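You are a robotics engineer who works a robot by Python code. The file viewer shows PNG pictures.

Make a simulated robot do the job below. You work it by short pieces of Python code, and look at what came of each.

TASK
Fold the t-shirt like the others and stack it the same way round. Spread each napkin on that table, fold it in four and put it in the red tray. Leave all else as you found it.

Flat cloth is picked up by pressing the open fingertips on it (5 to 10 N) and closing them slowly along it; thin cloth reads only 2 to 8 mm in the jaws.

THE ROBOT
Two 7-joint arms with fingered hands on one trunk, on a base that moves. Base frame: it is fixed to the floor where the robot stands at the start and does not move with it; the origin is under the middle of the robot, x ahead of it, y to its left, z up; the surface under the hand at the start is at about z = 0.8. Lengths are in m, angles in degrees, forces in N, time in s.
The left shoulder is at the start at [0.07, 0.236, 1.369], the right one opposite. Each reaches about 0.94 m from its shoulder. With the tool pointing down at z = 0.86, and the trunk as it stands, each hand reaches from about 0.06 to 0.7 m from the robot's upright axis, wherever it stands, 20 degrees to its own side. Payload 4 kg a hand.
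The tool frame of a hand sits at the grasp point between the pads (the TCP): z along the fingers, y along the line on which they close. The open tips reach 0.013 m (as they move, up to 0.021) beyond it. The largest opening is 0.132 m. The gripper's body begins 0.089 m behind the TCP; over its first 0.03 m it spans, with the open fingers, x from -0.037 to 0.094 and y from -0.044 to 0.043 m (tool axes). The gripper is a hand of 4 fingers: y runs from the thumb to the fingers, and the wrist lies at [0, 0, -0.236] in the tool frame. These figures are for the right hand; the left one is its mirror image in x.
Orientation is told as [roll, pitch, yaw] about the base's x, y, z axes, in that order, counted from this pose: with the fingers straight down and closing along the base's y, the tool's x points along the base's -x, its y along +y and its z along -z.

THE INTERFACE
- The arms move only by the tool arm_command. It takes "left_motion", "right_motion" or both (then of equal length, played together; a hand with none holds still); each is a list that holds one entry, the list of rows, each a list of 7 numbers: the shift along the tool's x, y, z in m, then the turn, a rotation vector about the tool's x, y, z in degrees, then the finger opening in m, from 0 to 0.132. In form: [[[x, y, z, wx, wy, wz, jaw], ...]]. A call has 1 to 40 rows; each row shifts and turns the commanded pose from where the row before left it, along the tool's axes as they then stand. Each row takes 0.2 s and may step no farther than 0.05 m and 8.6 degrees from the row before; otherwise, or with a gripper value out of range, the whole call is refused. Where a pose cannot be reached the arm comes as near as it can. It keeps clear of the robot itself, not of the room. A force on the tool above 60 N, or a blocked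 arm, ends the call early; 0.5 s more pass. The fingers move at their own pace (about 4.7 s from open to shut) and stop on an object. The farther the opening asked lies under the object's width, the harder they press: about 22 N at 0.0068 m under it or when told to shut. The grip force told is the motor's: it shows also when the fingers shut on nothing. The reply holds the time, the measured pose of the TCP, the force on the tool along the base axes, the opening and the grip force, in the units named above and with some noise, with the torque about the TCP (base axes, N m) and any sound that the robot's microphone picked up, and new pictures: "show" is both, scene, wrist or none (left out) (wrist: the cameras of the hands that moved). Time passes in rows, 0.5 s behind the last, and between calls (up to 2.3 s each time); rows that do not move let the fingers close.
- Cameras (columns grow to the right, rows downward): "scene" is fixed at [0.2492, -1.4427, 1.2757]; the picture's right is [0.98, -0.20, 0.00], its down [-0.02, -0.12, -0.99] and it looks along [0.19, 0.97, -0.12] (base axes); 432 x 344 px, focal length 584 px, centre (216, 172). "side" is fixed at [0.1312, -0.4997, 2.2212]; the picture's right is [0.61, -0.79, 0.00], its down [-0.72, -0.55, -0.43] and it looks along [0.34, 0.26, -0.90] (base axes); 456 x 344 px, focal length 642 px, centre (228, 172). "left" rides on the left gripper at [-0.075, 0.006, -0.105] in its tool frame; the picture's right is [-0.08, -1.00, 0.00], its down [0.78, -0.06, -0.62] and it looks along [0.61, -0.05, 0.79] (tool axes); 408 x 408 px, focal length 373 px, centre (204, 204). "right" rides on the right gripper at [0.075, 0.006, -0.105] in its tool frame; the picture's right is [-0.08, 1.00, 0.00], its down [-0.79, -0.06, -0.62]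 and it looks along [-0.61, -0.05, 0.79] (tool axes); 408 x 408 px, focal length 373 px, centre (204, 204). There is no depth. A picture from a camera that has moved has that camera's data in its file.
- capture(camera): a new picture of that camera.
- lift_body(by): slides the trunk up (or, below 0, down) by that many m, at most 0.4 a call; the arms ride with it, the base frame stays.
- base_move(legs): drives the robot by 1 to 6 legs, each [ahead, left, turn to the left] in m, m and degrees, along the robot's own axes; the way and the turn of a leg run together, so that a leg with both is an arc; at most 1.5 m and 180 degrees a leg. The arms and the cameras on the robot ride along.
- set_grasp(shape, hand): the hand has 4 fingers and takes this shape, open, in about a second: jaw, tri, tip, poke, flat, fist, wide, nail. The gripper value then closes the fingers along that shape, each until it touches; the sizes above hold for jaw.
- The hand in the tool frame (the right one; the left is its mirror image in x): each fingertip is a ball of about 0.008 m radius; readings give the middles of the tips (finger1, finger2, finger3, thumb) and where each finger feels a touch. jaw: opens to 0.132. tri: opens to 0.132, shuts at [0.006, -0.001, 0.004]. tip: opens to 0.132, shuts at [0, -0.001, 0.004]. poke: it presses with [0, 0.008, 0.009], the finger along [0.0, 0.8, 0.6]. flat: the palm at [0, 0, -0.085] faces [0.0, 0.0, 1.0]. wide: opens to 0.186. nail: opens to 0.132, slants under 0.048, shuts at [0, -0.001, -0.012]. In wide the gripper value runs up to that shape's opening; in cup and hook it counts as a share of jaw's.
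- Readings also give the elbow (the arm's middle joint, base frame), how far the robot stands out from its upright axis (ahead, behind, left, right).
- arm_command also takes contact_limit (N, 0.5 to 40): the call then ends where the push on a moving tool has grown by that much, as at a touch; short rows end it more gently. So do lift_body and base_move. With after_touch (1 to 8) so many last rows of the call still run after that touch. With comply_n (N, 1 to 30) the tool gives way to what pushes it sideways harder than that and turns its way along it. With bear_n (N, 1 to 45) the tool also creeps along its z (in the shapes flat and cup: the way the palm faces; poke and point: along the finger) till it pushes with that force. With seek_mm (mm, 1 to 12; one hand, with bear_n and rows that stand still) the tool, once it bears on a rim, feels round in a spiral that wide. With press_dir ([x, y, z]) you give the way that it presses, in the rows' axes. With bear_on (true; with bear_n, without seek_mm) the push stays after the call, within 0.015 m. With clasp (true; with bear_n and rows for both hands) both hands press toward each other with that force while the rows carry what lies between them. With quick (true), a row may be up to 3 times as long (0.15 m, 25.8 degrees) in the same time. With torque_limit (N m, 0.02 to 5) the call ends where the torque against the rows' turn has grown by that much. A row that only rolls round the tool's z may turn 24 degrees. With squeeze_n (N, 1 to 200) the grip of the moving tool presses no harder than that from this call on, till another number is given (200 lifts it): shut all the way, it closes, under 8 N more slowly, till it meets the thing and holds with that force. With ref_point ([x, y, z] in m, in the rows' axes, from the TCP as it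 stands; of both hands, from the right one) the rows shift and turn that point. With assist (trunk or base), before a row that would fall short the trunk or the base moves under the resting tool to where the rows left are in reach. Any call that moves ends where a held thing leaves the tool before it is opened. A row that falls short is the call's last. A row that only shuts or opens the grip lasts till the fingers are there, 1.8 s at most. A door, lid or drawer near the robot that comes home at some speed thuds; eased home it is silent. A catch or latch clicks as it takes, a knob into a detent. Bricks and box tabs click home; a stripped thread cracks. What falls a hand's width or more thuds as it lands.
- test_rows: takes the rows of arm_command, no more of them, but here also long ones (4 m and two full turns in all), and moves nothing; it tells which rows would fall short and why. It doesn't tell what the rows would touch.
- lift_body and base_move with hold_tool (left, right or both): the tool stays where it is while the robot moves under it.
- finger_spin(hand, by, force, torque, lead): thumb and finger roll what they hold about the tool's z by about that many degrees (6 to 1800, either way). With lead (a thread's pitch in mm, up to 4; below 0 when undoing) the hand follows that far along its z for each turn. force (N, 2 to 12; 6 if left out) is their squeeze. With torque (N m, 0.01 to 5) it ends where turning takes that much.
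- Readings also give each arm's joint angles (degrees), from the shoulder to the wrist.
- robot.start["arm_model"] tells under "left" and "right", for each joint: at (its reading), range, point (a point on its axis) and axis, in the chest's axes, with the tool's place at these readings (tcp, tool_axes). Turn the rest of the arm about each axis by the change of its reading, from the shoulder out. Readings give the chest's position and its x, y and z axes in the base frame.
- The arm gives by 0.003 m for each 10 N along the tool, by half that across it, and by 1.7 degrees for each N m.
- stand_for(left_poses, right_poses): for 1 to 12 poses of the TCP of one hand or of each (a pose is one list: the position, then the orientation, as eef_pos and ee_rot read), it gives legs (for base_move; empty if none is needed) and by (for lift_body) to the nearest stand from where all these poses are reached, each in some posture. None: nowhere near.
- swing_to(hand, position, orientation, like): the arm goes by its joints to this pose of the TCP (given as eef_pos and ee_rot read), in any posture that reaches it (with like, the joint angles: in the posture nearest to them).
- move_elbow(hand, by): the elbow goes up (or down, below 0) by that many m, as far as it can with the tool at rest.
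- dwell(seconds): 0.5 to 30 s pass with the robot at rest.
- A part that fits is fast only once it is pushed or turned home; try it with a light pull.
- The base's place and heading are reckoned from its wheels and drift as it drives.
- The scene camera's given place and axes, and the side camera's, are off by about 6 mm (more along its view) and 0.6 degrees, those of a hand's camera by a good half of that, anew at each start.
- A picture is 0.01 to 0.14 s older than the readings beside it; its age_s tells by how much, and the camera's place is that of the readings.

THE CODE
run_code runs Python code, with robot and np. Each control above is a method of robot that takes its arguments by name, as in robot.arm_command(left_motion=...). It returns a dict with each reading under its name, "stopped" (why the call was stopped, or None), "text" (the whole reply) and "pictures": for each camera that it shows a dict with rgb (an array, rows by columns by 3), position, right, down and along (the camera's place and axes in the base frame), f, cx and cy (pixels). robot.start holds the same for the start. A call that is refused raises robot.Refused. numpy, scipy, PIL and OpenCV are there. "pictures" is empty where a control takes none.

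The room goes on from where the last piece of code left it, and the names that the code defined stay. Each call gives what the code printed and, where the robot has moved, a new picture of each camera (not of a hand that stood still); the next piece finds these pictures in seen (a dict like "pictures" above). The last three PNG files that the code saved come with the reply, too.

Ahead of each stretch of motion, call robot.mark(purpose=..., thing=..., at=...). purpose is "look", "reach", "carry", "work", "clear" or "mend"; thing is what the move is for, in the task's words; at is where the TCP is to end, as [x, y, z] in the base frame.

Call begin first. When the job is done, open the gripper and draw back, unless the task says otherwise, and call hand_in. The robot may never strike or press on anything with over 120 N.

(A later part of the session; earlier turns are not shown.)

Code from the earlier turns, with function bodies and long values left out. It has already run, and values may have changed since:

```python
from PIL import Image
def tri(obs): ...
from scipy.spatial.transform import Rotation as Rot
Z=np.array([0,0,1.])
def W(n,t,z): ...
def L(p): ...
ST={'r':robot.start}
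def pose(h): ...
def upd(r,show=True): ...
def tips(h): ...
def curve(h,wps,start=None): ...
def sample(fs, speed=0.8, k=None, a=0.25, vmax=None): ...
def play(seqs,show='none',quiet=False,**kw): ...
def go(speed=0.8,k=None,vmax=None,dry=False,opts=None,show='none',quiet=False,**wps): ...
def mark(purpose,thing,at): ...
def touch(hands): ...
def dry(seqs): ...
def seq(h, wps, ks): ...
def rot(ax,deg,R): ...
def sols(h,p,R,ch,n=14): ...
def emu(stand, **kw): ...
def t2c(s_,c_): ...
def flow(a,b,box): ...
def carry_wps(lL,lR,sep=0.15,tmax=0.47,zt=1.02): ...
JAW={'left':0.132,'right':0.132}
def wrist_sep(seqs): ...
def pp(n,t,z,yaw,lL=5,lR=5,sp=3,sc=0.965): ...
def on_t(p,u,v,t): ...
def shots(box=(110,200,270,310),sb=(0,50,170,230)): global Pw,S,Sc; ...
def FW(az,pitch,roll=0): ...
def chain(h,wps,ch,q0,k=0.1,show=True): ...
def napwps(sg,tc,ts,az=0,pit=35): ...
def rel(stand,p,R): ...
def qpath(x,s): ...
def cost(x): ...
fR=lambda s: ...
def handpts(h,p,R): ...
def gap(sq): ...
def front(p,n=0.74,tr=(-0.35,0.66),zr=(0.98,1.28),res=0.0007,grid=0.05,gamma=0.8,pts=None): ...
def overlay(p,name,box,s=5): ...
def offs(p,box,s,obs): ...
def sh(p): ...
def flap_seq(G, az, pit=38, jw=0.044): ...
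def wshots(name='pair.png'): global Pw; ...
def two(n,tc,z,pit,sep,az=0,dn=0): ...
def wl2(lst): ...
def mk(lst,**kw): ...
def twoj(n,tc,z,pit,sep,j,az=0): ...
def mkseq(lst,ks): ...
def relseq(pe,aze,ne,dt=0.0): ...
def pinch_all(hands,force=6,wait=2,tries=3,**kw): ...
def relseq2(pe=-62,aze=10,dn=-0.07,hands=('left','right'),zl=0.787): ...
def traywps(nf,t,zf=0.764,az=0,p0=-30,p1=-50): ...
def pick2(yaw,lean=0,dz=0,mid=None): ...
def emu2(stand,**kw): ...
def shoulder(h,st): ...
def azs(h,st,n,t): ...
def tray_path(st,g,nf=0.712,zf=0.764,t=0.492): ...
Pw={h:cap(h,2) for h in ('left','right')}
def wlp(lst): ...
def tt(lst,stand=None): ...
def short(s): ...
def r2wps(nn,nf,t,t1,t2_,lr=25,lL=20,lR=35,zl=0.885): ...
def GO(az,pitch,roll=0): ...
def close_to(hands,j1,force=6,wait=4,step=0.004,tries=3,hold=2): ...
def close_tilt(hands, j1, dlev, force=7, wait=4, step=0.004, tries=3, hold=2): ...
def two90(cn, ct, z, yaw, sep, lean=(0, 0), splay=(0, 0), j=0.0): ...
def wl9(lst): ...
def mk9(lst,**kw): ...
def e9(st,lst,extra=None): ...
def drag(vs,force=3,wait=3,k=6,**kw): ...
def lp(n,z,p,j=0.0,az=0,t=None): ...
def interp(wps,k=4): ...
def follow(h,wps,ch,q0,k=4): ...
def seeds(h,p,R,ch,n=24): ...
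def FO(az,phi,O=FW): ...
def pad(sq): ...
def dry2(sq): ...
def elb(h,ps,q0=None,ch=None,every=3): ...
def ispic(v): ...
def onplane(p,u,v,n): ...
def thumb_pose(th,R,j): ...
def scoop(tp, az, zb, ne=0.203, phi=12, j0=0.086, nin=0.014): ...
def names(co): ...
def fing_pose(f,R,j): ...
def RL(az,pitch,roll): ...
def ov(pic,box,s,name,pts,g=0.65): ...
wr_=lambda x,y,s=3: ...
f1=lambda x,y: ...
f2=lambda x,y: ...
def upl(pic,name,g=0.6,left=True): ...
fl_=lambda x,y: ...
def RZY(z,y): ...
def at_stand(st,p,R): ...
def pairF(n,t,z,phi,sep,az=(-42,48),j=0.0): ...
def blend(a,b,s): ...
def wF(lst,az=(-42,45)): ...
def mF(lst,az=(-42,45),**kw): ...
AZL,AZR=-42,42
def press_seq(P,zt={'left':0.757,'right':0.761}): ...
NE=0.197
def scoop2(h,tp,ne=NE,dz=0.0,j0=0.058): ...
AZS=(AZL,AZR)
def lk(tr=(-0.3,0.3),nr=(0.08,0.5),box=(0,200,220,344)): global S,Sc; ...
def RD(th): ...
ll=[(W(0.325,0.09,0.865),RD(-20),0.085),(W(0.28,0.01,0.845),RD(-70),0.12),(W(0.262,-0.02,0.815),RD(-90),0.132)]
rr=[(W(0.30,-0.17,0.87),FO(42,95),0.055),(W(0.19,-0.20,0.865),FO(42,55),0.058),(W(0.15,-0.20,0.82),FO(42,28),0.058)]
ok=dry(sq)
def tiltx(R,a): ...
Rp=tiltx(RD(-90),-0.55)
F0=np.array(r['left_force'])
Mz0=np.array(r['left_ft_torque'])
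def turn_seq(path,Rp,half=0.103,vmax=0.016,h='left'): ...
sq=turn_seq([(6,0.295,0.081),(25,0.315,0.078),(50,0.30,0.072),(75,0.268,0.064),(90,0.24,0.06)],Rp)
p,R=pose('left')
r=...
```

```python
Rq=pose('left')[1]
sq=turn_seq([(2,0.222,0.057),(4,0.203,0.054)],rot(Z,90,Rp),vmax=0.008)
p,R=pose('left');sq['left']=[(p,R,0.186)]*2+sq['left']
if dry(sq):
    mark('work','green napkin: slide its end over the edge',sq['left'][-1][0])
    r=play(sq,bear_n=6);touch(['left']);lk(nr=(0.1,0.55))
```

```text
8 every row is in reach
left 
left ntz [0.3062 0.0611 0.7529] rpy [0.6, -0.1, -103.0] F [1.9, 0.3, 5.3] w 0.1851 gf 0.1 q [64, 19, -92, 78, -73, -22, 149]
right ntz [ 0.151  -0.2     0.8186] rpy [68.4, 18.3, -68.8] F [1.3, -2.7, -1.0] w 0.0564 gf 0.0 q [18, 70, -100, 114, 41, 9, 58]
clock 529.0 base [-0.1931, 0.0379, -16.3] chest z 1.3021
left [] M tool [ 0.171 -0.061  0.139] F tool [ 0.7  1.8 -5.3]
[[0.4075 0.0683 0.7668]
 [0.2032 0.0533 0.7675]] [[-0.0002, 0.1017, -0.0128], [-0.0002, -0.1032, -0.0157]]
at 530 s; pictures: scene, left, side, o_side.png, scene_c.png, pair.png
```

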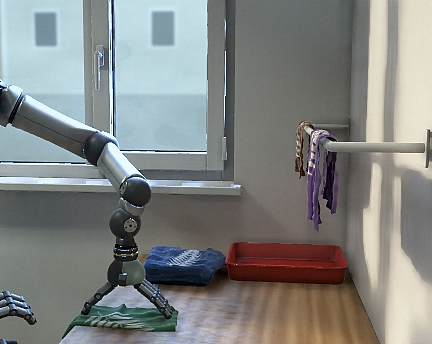

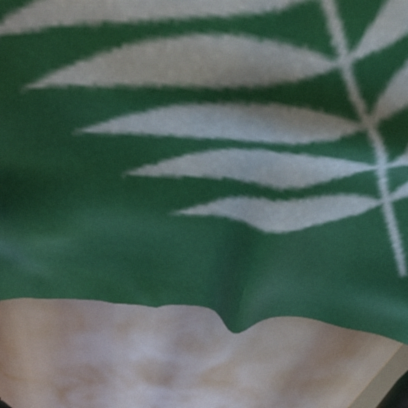

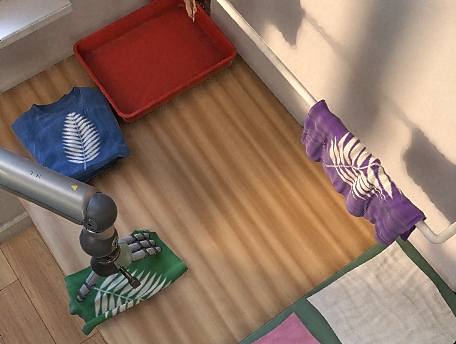

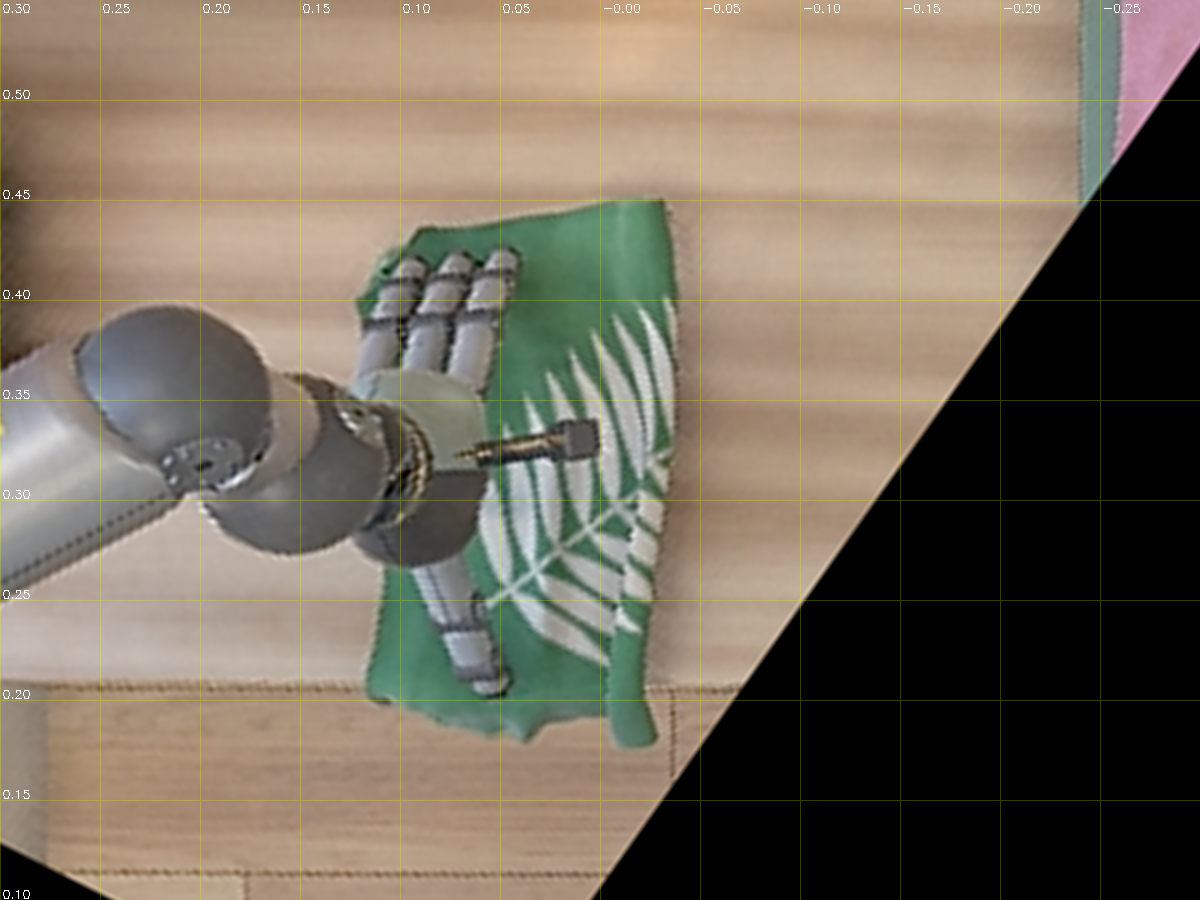

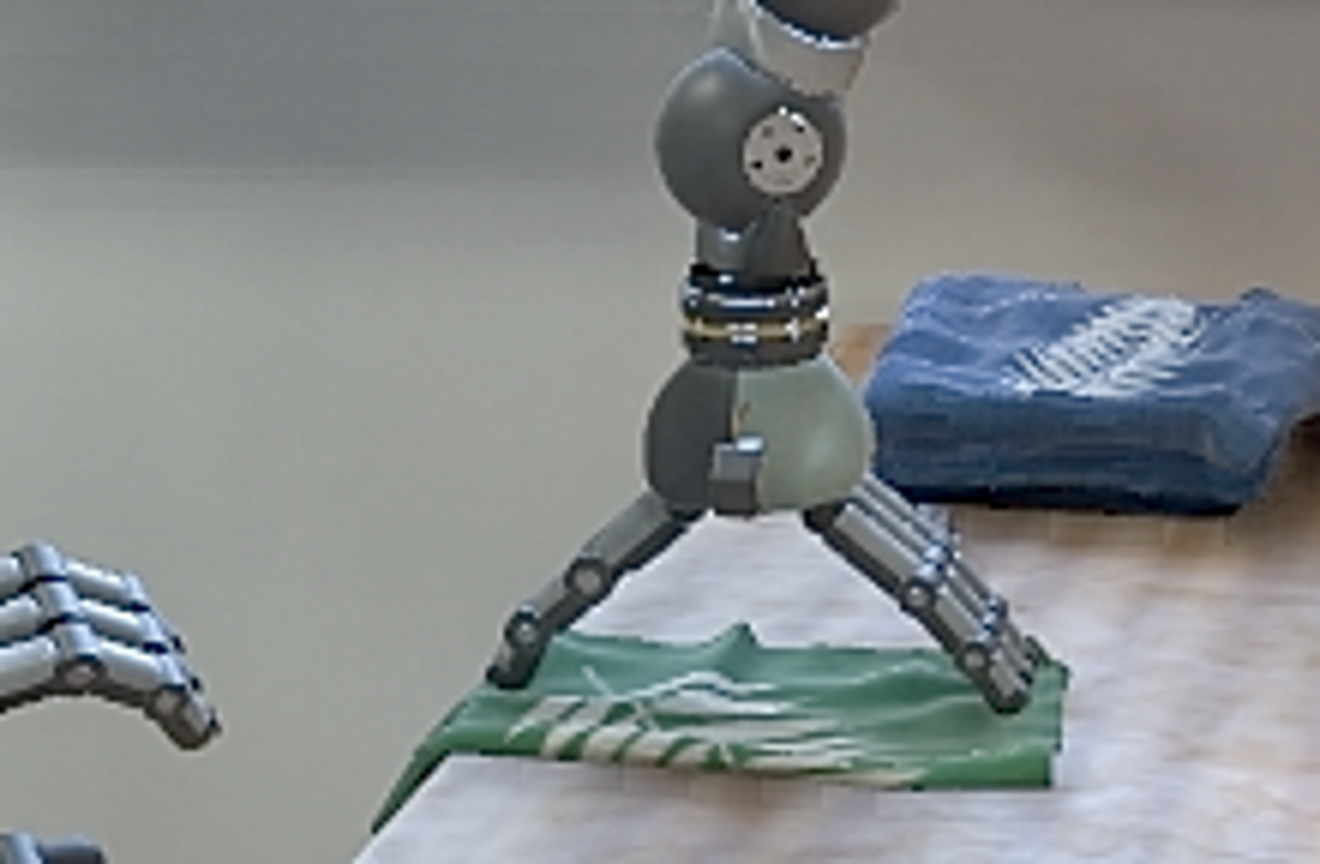

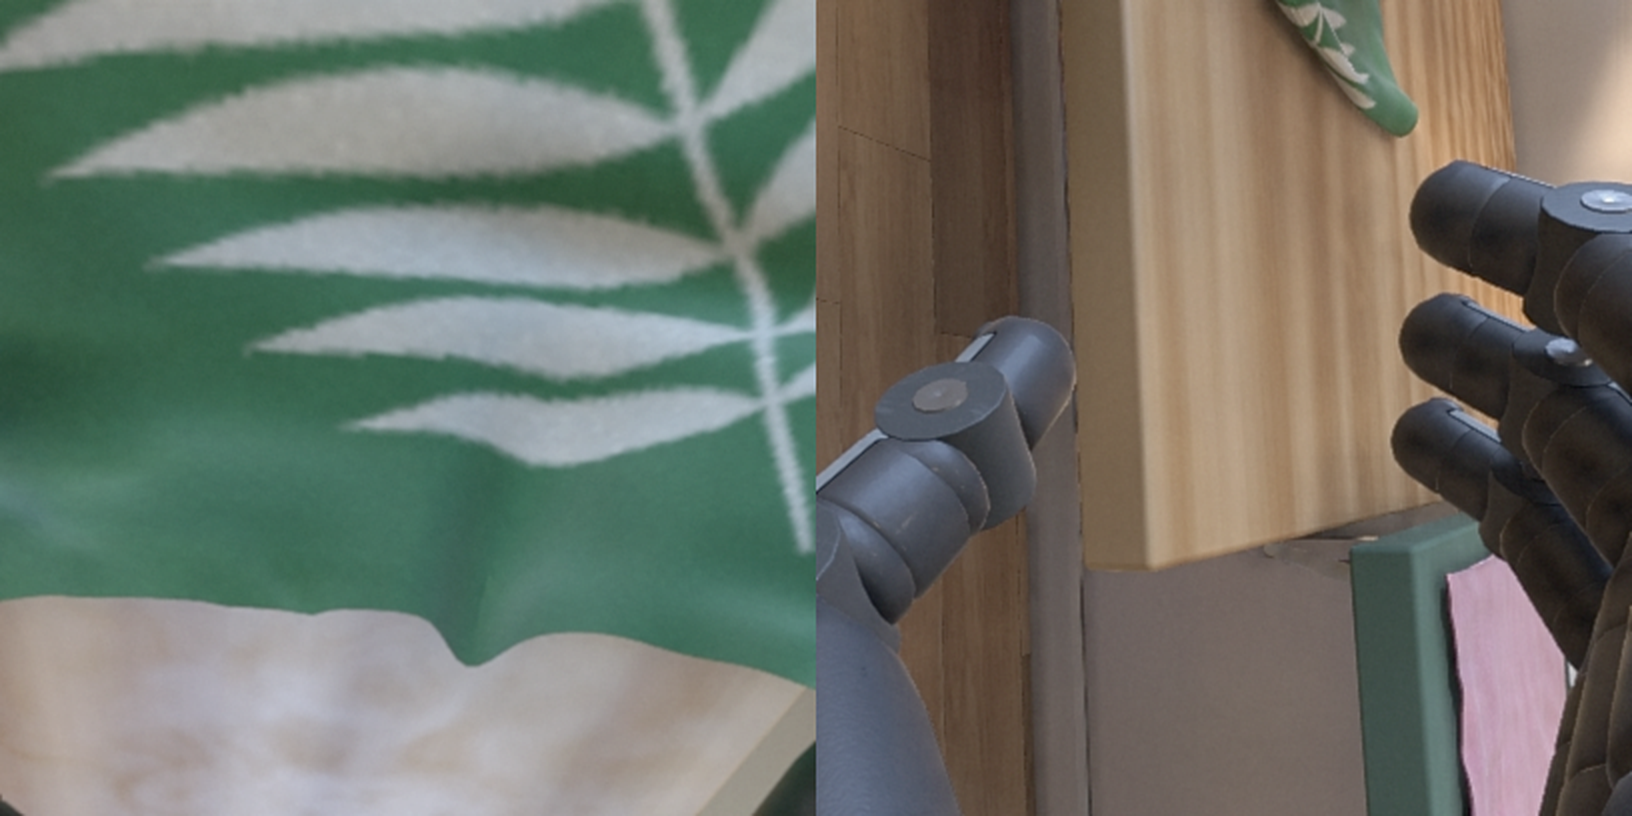

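```python
Rl=FO(-42,12);Rr=FO(42,12)
tL,tR=0.088,0.0
ll=[(W(0.30,0.063,0.785),pose('left')[1],0.18),(W(0.235,0.10,0.85),FO(-25,62),0.12),(W(0.15,0.115,0.82),FO(-40,28),0.075),thumb_pose(W(0.135,tL+0.008,0.712),Rl,0.064)]
rr=[(W(0.135,-0.09,0.785),FO(42,18),0.066),thumb_pose(W(0.135,tR-0.008,0.70),Rr,0.072)]
sq=sample({'left':curve('left',ll)[0],'right':curve('right',rr)[0]},vmax=0.035)
print(gap(sq))
# lowest tip of the left hand over the table on the way
for p,R,j in sq['left'][::2]:
    th=L(p+R@np.array([0,-j/2-0.01,0.0]));fg=L(p+R@np.array([0.023,j/2+0.008,0.0]));print(th.round(3),fg.round(3),round(j,3))
ok=dry(sq)
```

```text
0.05
[0.203 0.054 0.76 ] [0.403 0.092 0.762] 0.185
[0.198 0.061 0.792] [0.386 0.094 0.804] 0.172
[0.189 0.079 0.811] [0.353 0.103 0.846] 0.151
[0.178 0.096 0.818] [0.315 0.117 0.87 ] 0.129
[0.163 0.107 0.81 ] [0.274 0.125 0.876] 0.11
[0.141 0.115 0.796] [0.225 0.132 0.871] 0.093
[0.128 0.115 0.779] [0.186 0.133 0.855] 0.076
[0.129 0.105 0.737] [0.169 0.123 0.815] 0.067
[0.132 0.099 0.713] [0.164 0.116 0.79 ] 0.064
17 every row is in reach
left
at 530 s; pictures: scene, side
```

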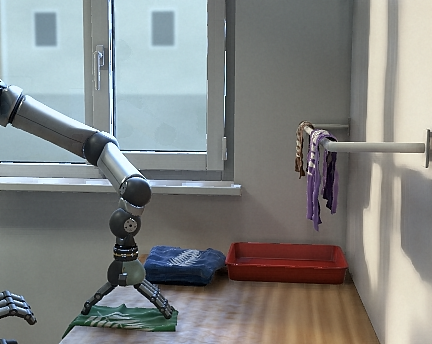

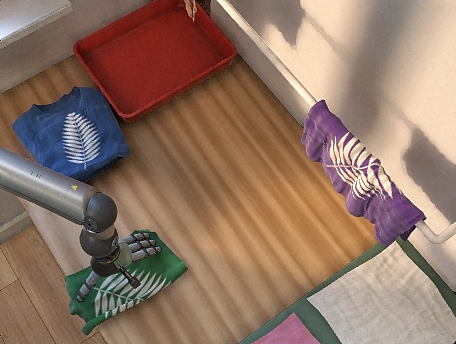

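```python
ll[0]=(ll[0][0],ll[0][1],0.186)
sq=sample({'left':curve('left',ll)[0],'right':curve('right',rr)[0]},k=21)
mark('reach','green napkin: near end for the second fold',ll[-1][0])
r=play(sq)
print(r['left_fingertips'],r['right_fingertips'])
lk(nr=(0.1,0.55))
```

```text
left ntz [0.1396 0.0994 0.7508] rpy [80.7, -8.3, -148.3] F [2.3, 0.0, -2.1] w 0.0644 gf 0.1 q [11, 48, -101, 90, 56, 18, 50]
right ntz [ 0.1426 -0.0115  0.7451] rpy [80.7, 7.6, -66.1] F [0.9, -3.0, -1.2] w 0.0709 gf 0.0 q [9, 34, -99, 88, 54, 9, 40]
clock 534.9 base [-0.1931, 0.0379, -16.3] chest z 1.3014
[[-0.023, 0.0398, 0.0054], [-0.0004, 0.0401, 0.0049], [0.023, 0.0401, 0.0049], [0.0, -0.0415, 0.0045]] [[0.0224, 0.0425, 0.004], [-0.0001, 0.0429, 0.0051], [-0.0228, 0.0426, 0.0055], [0.0, -0.0455, 0.0038]]
at 535 s; pictures: scene, right, left, side, o_side.png, scene_c.png, pair.png
```

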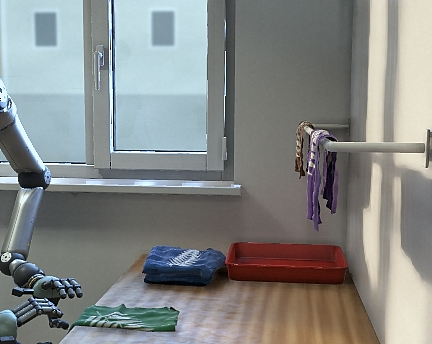

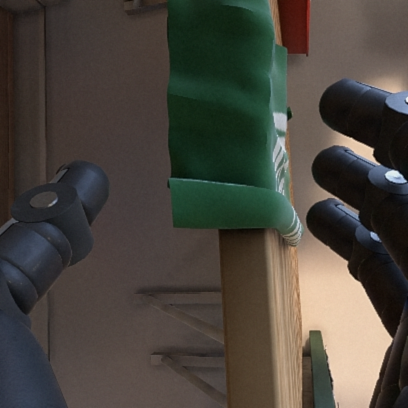

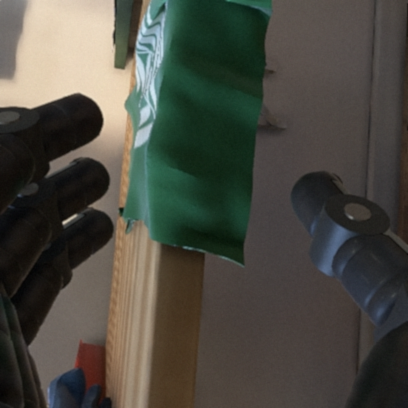

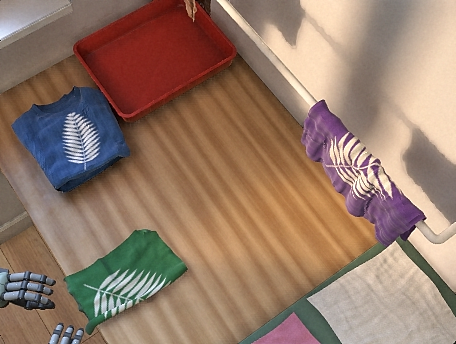

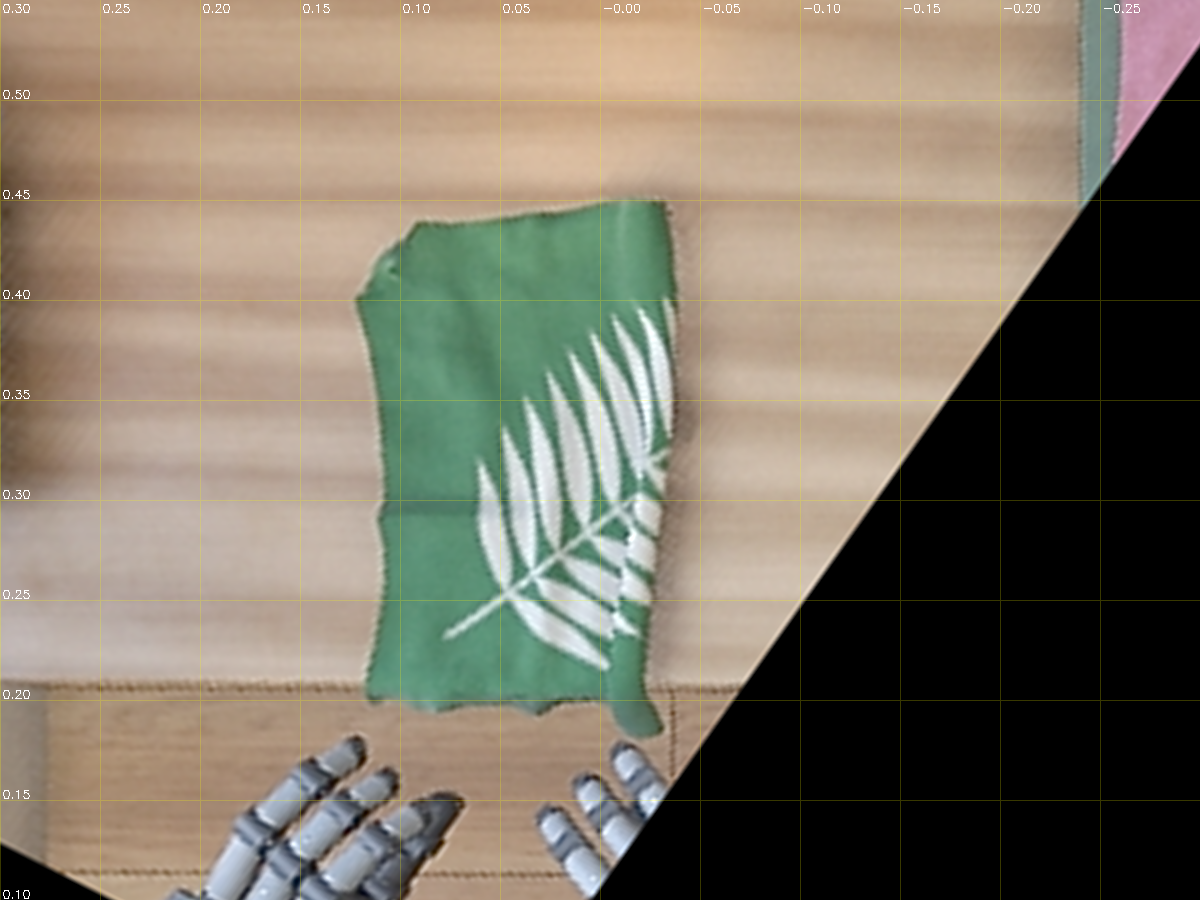

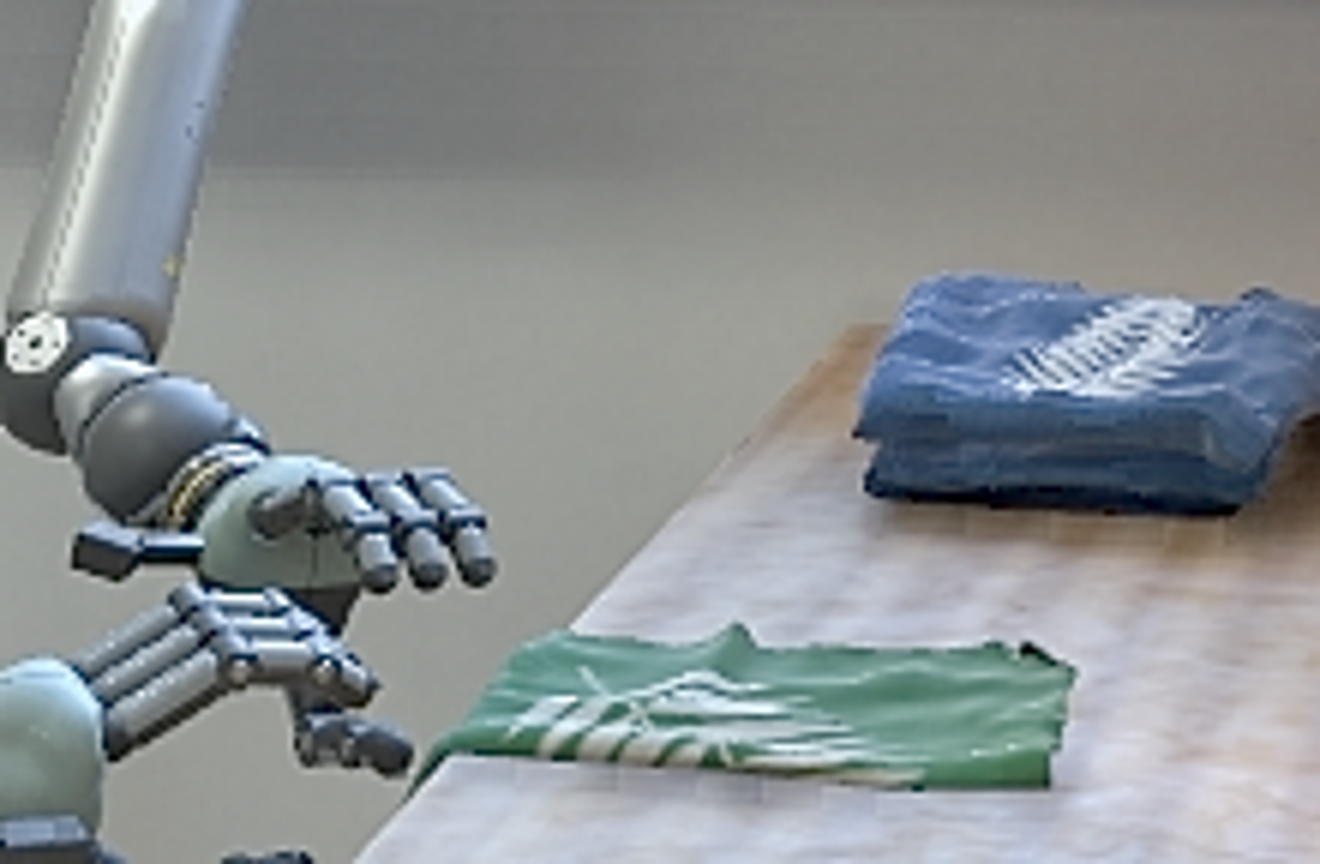

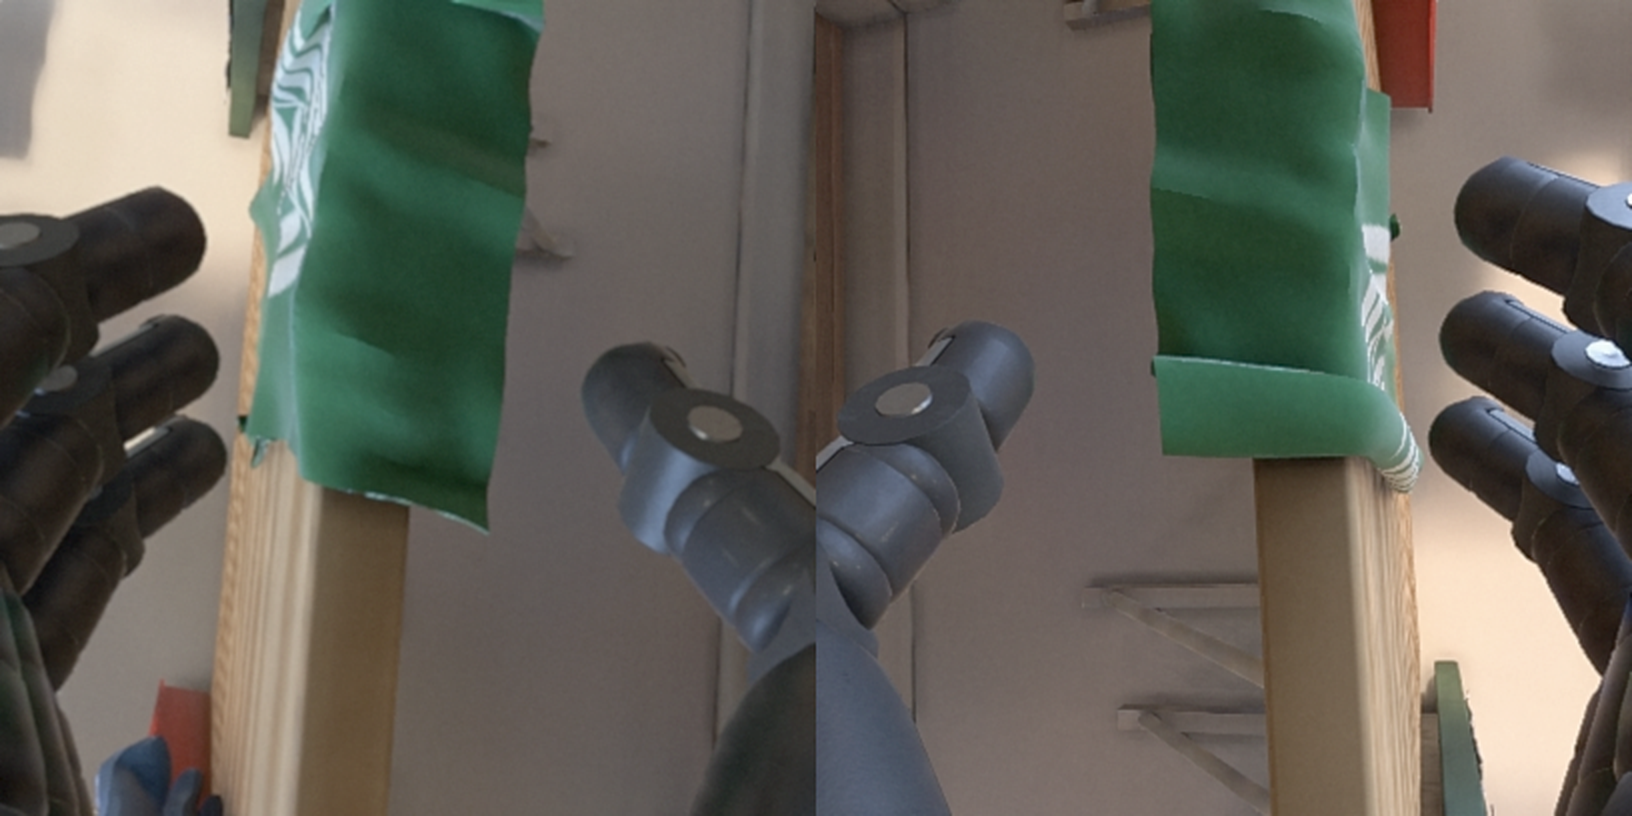

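```python
a=front(Pw['left'],n=0.195,tr=(-0.08,0.17),zr=(0.68,0.80),res=0.00025,grid=0.02,gamma=0.6)
b=front(Pw['right'],n=0.195,tr=(-0.08,0.17),zr=(0.68,0.80),res=0.00025,grid=0.02,gamma=0.6)
Image.fromarray(np.vstack([a,b])).save('o2.png')
print(L(tri([(Pw['left'],272,16),(Pw['right'],170,179)])[0]))
for h in('left','right'):print(L(tips(h)).round(3))
```

```text
[ 0.1916 -0.0003  0.7101]
[[0.137 0.079 0.792]
 [0.152 0.096 0.789]
 [0.167 0.113 0.786]
 [0.134 0.096 0.71 ]]
[[ 0.14   0.008  0.789]
 [ 0.155 -0.008  0.786]
 [ 0.17  -0.024  0.783]
 [ 0.136 -0.009  0.7  ]]
at 535 s; pictures: o2.png
```

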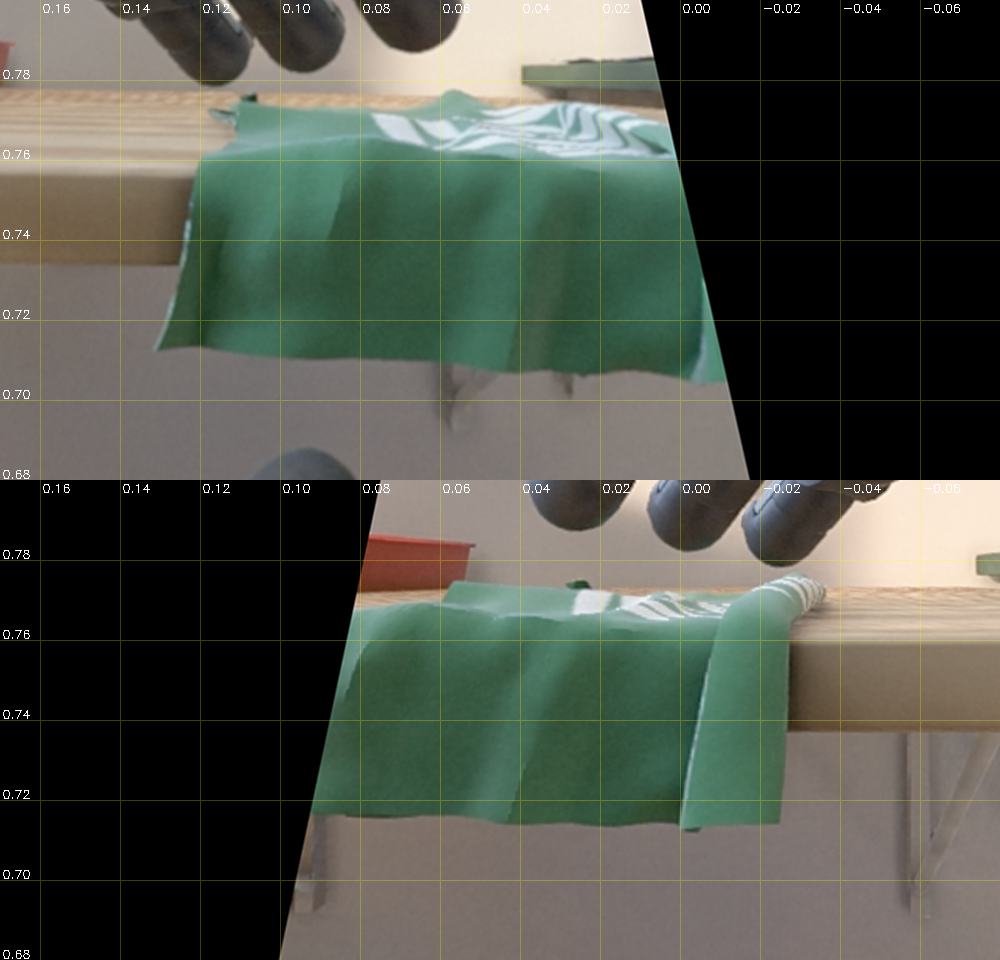

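```python
def scoop3(h,tp,zb,j0,ne=NE,nf=0.182):
    R=FO(AZL if h=='left' else AZR,12)
    k=[(ne-0.028,zb-0.015,j0),(ne+0.011,zb-0.014,j0),(ne+0.009,0.718,j0-0.01),(ne-0.008,0.726,0.050),(nf-0.002,0.742,0.036),(nf,0.755,0.024)]
    return [thumb_pose(W(n,tp,z),R,j) for n,z,j in k]
tL,tR=0.083,0.001
w={'left':scoop3('left',tL,0.711,0.068),'right':scoop3('right',tR,0.714,0.074)}
sq={h:seq(h,w[h],[3,3,3,3,3,3]) for h in w}
print(gap(sq))
if dry(sq):
    mark('reach','green napkin: thumbs under its end',w['left'][-1][0])
    r=play(sq,contact_limit=12);lk(nr=(0.1,0.55))
```

```text
0.027
18 every row is in reach
left 
left ntz [0.1834 0.0855 0.7773] rpy [81.0, -8.0, -148.8] F [2.3, -0.2, -2.4] w 0.0257 gf 0.1 q [17, 49, -102, 95, 52, 14, 50]
right ntz [ 0.1827 -0.0017  0.7778] rpy [81.3, 7.7, -65.5] F [1.2, -2.9, -1.3] w 0.0267 gf 9.0 q [14, 35, -97, 93, 50, 5, 39]
clock 541.2 base [-0.1931, 0.0379, -16.3] chest z 1.3022
at 542 s; pictures: scene, right, left, side, o_side.png, scene_c.png, pair.png
```

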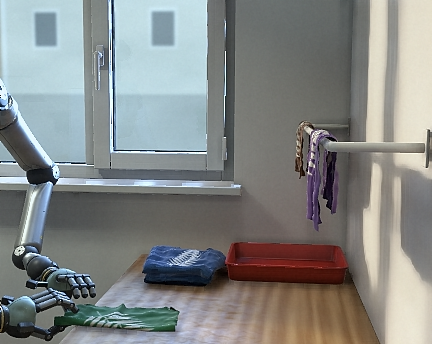

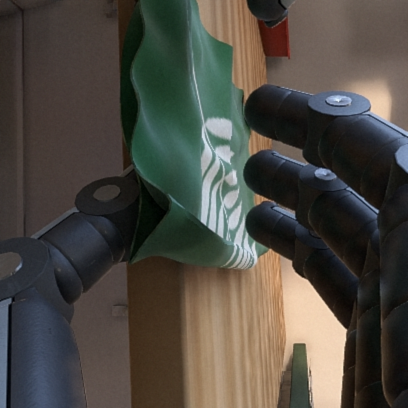

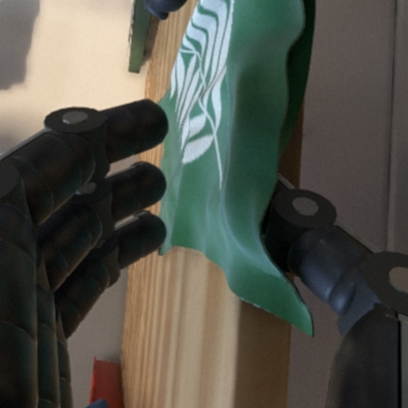

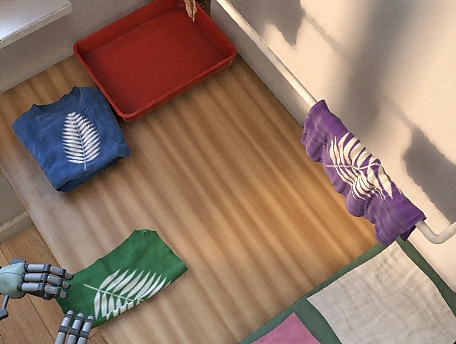

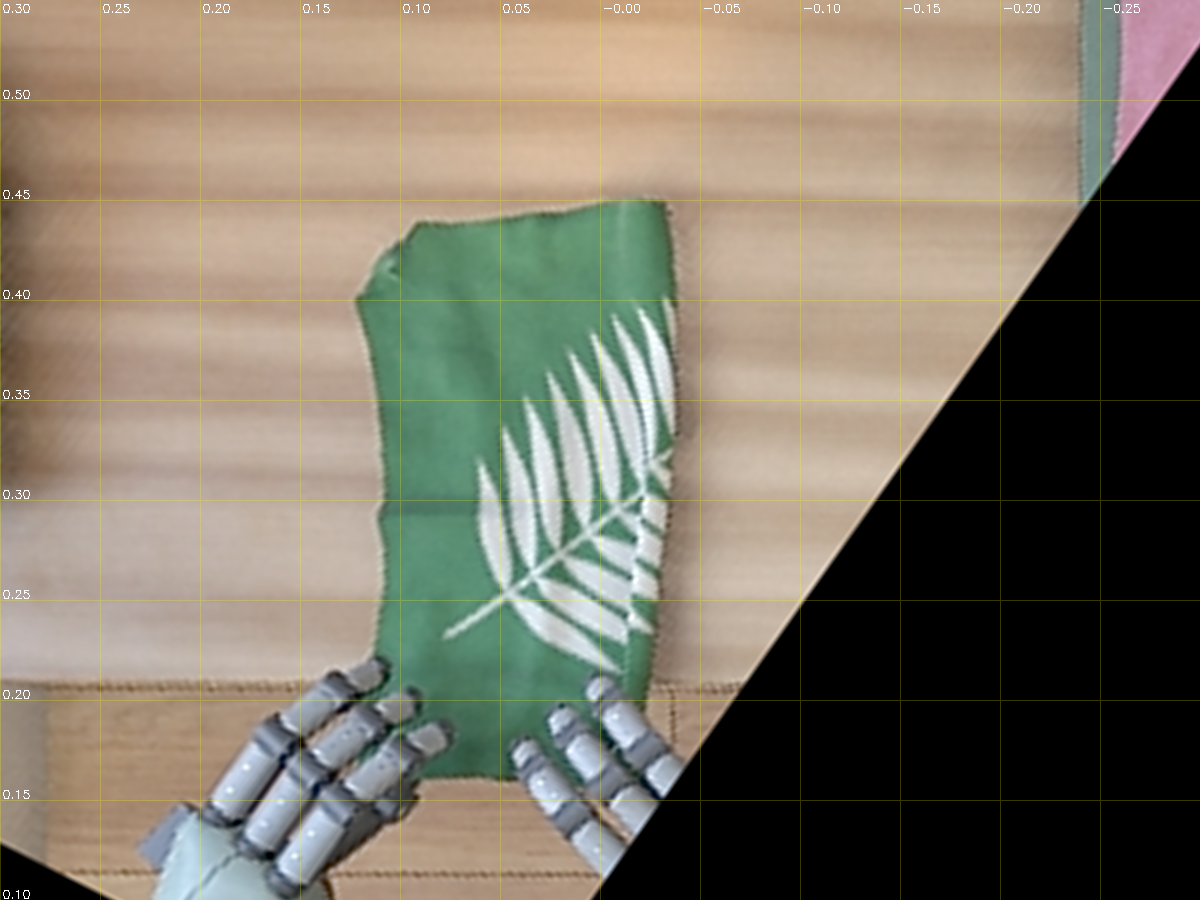

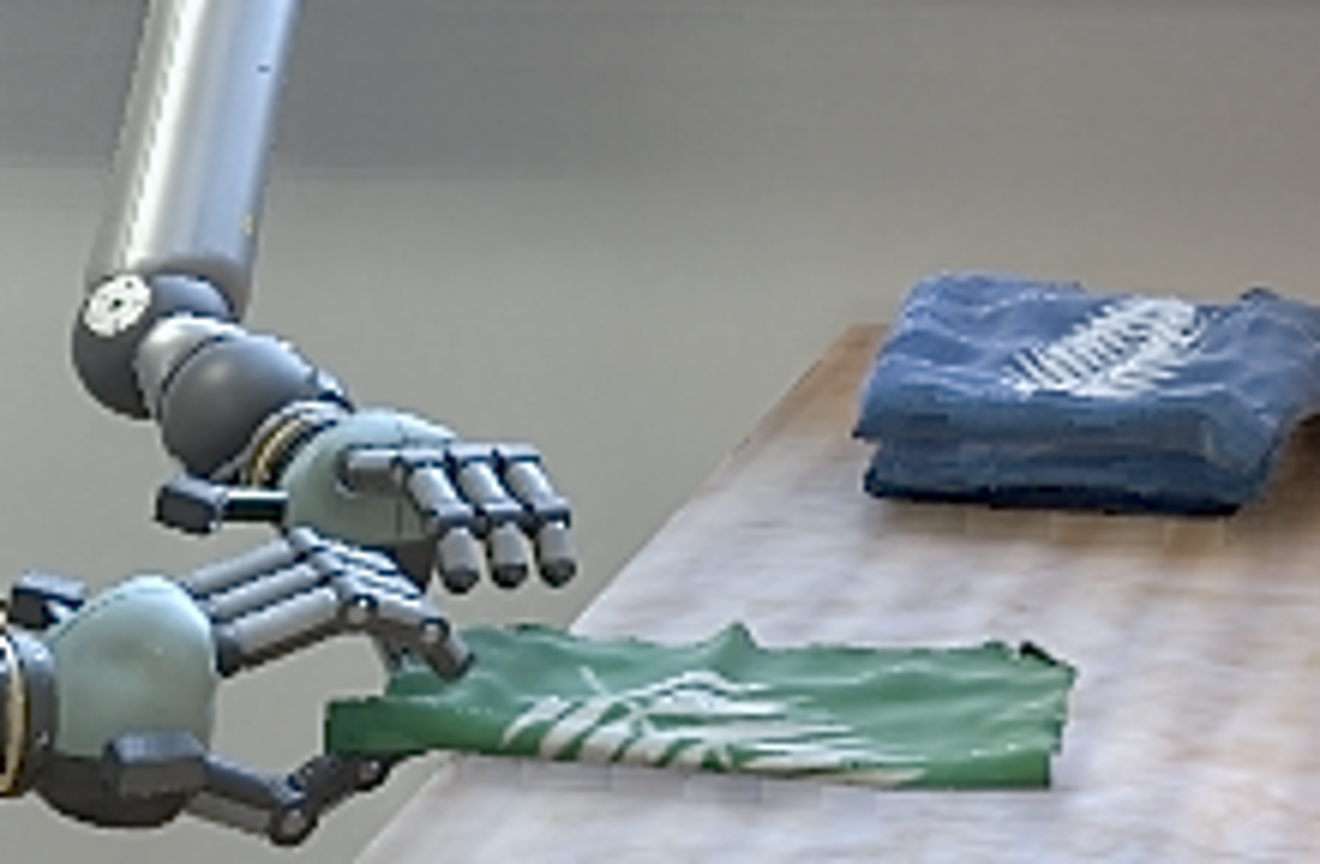

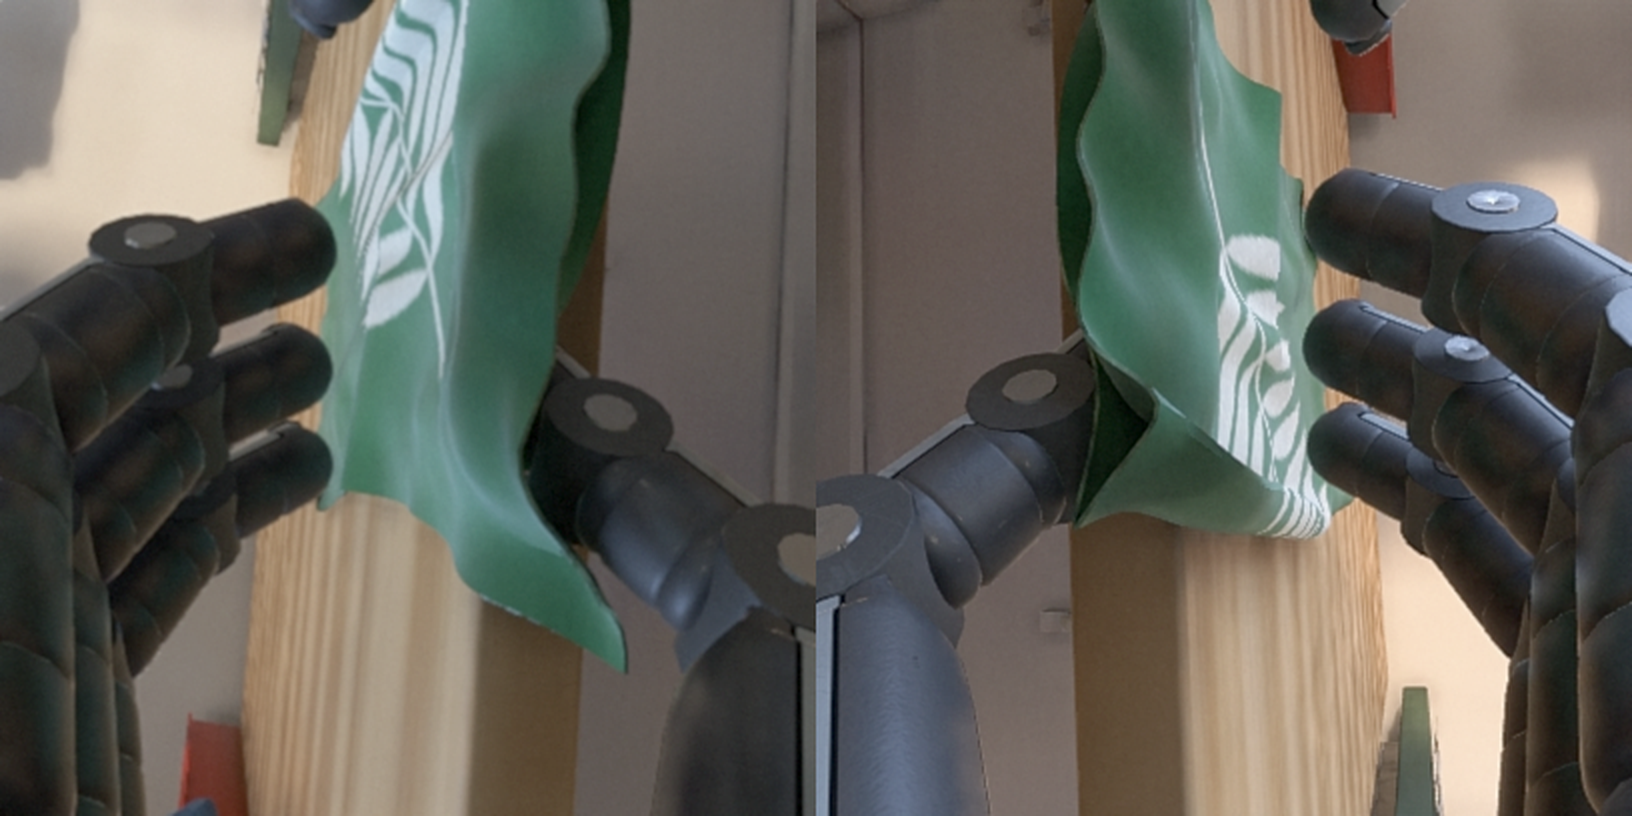

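```python
tc=0.042;sp=0.087
w=wF([(0.182,tc,0.771,12,sp,0.0)],AZS)
sq={h:seq(h,w[h]+w[h],[5,3]) for h in w}
mark('reach','green napkin: pinch its end',W(0.182,tc,0.771))
r=play(sq,squeeze_n=6);print(r['left_fingertips'],r['right_fingertips'])
wshots()
```

```text
left ntz [0.1822 0.085  0.771 ] rpy [81.1, -8.0, -148.8] F [2.1, -0.3, -2.5] w 0.0 gf 5.7 q [17, 48, -101, 93, 52, 14, 50]
right ntz [ 0.182  -0.0009  0.771 ] rpy [81.3, 8.3, -65.8] F [1.4, -2.9, -0.6] w 0.0 gf 5.8 q [13, 34, -97, 92, 50, 6, 40]
clock 543.9 base [-0.1931, 0.0379, -16.3] chest z 1.3022
[[-0.0235, 0.0008, 0.0042], [0.0, 0.008, 0.0068], [0.0235, -0.0003, 0.0038], [0.0005, -0.0088, 0.0047]] [[0.023, -0.0006, 0.0032], [-0.0003, 0.0086, 0.008], [-0.023, 0.0005, 0.0042], [-0.0001, -0.0081, 0.004]]
at 544 s; pictures: scene, right, left, side, pair.png
```

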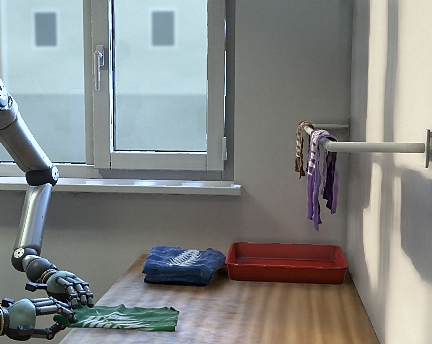

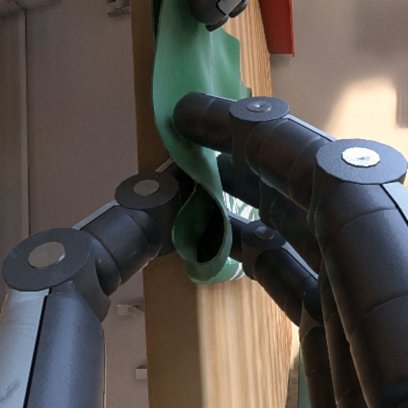

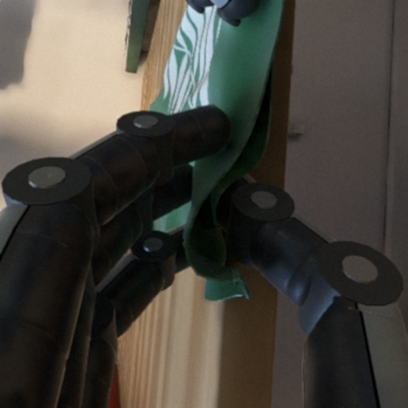

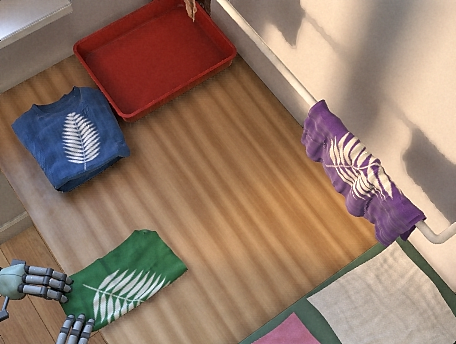

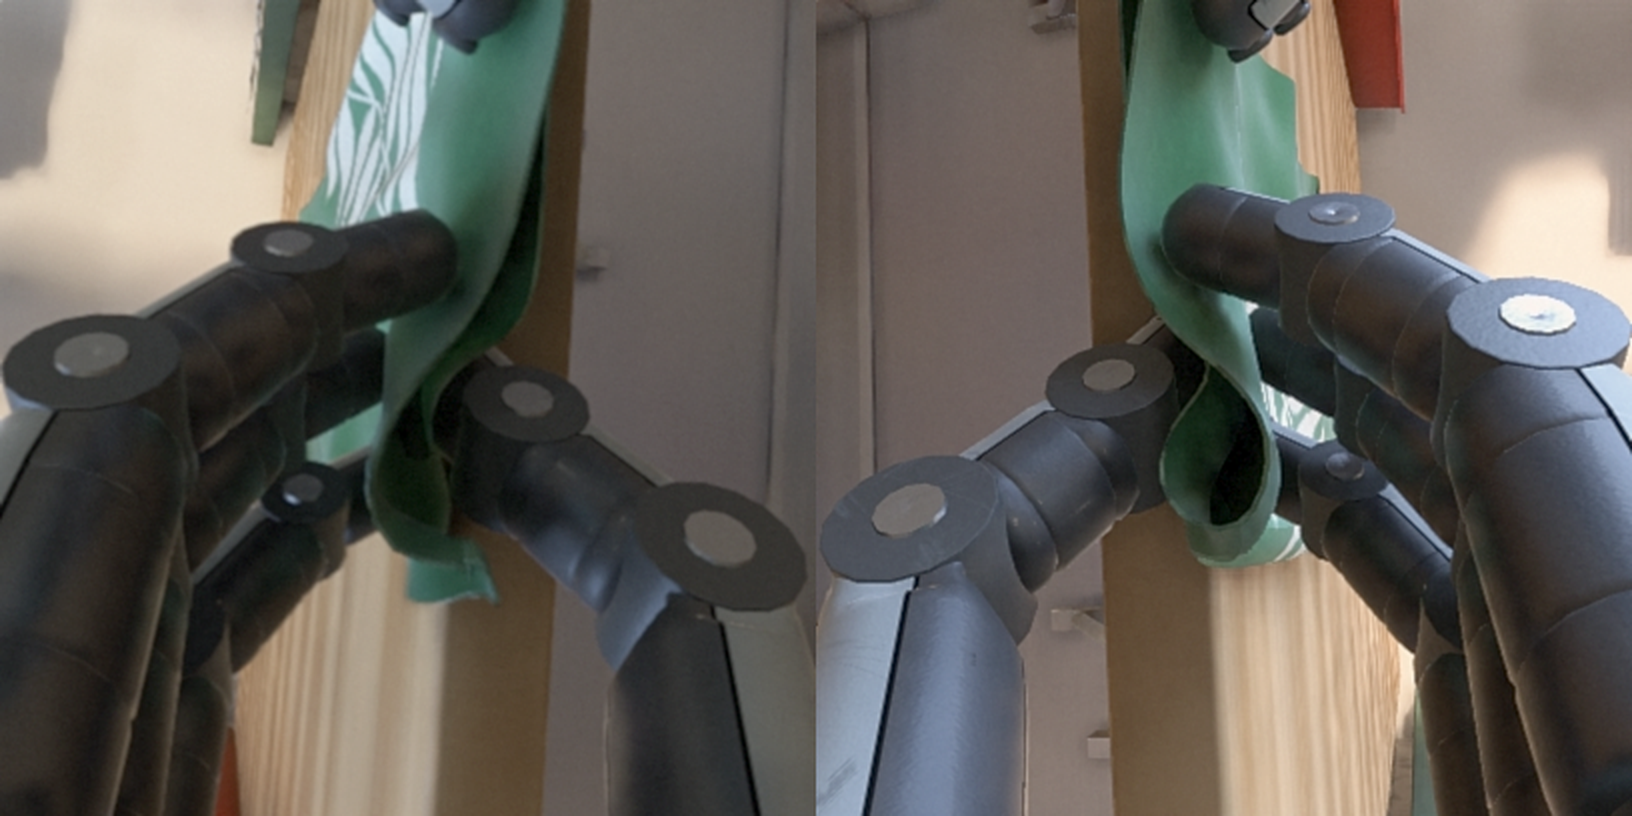

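```python
sq=mF([(0.166,tc,.805,26,sp),(0.131,tc,.858,50,sp),(0.123,tc,.879,64,sp),(0.148,tc,.886,80,sp)],AZS,vmax=0.018)
if dry(sq):
    mark('work','green napkin: second fold',W(0.148,tc,0.886))
    r=play(sq);lk(nr=(0.05,0.45))
```

```text
14 every row is in reach
left 
left ntz [0.1481 0.0848 0.8864] rpy [13.5, -41.0, -115.9] F [2.1, 0.5, -1.7] w 0.0 gf 5.6 q [53, 70, -92, 132, -30, -10, 126]
right ntz [ 0.1488 -0.0022  0.8863] rpy [12.8, 41.2, -98.9] F [1.0, -0.3, -0.1] w 0.0 gf 6.3 q [49, 50, -86, 130, -36, -26, 137]
clock 547.3 base [-0.1931, 0.0379, -16.3] chest z 1.3017
at 547 s; pictures: scene, right, left, side, o_side.png, scene_c.png, pair.png
```

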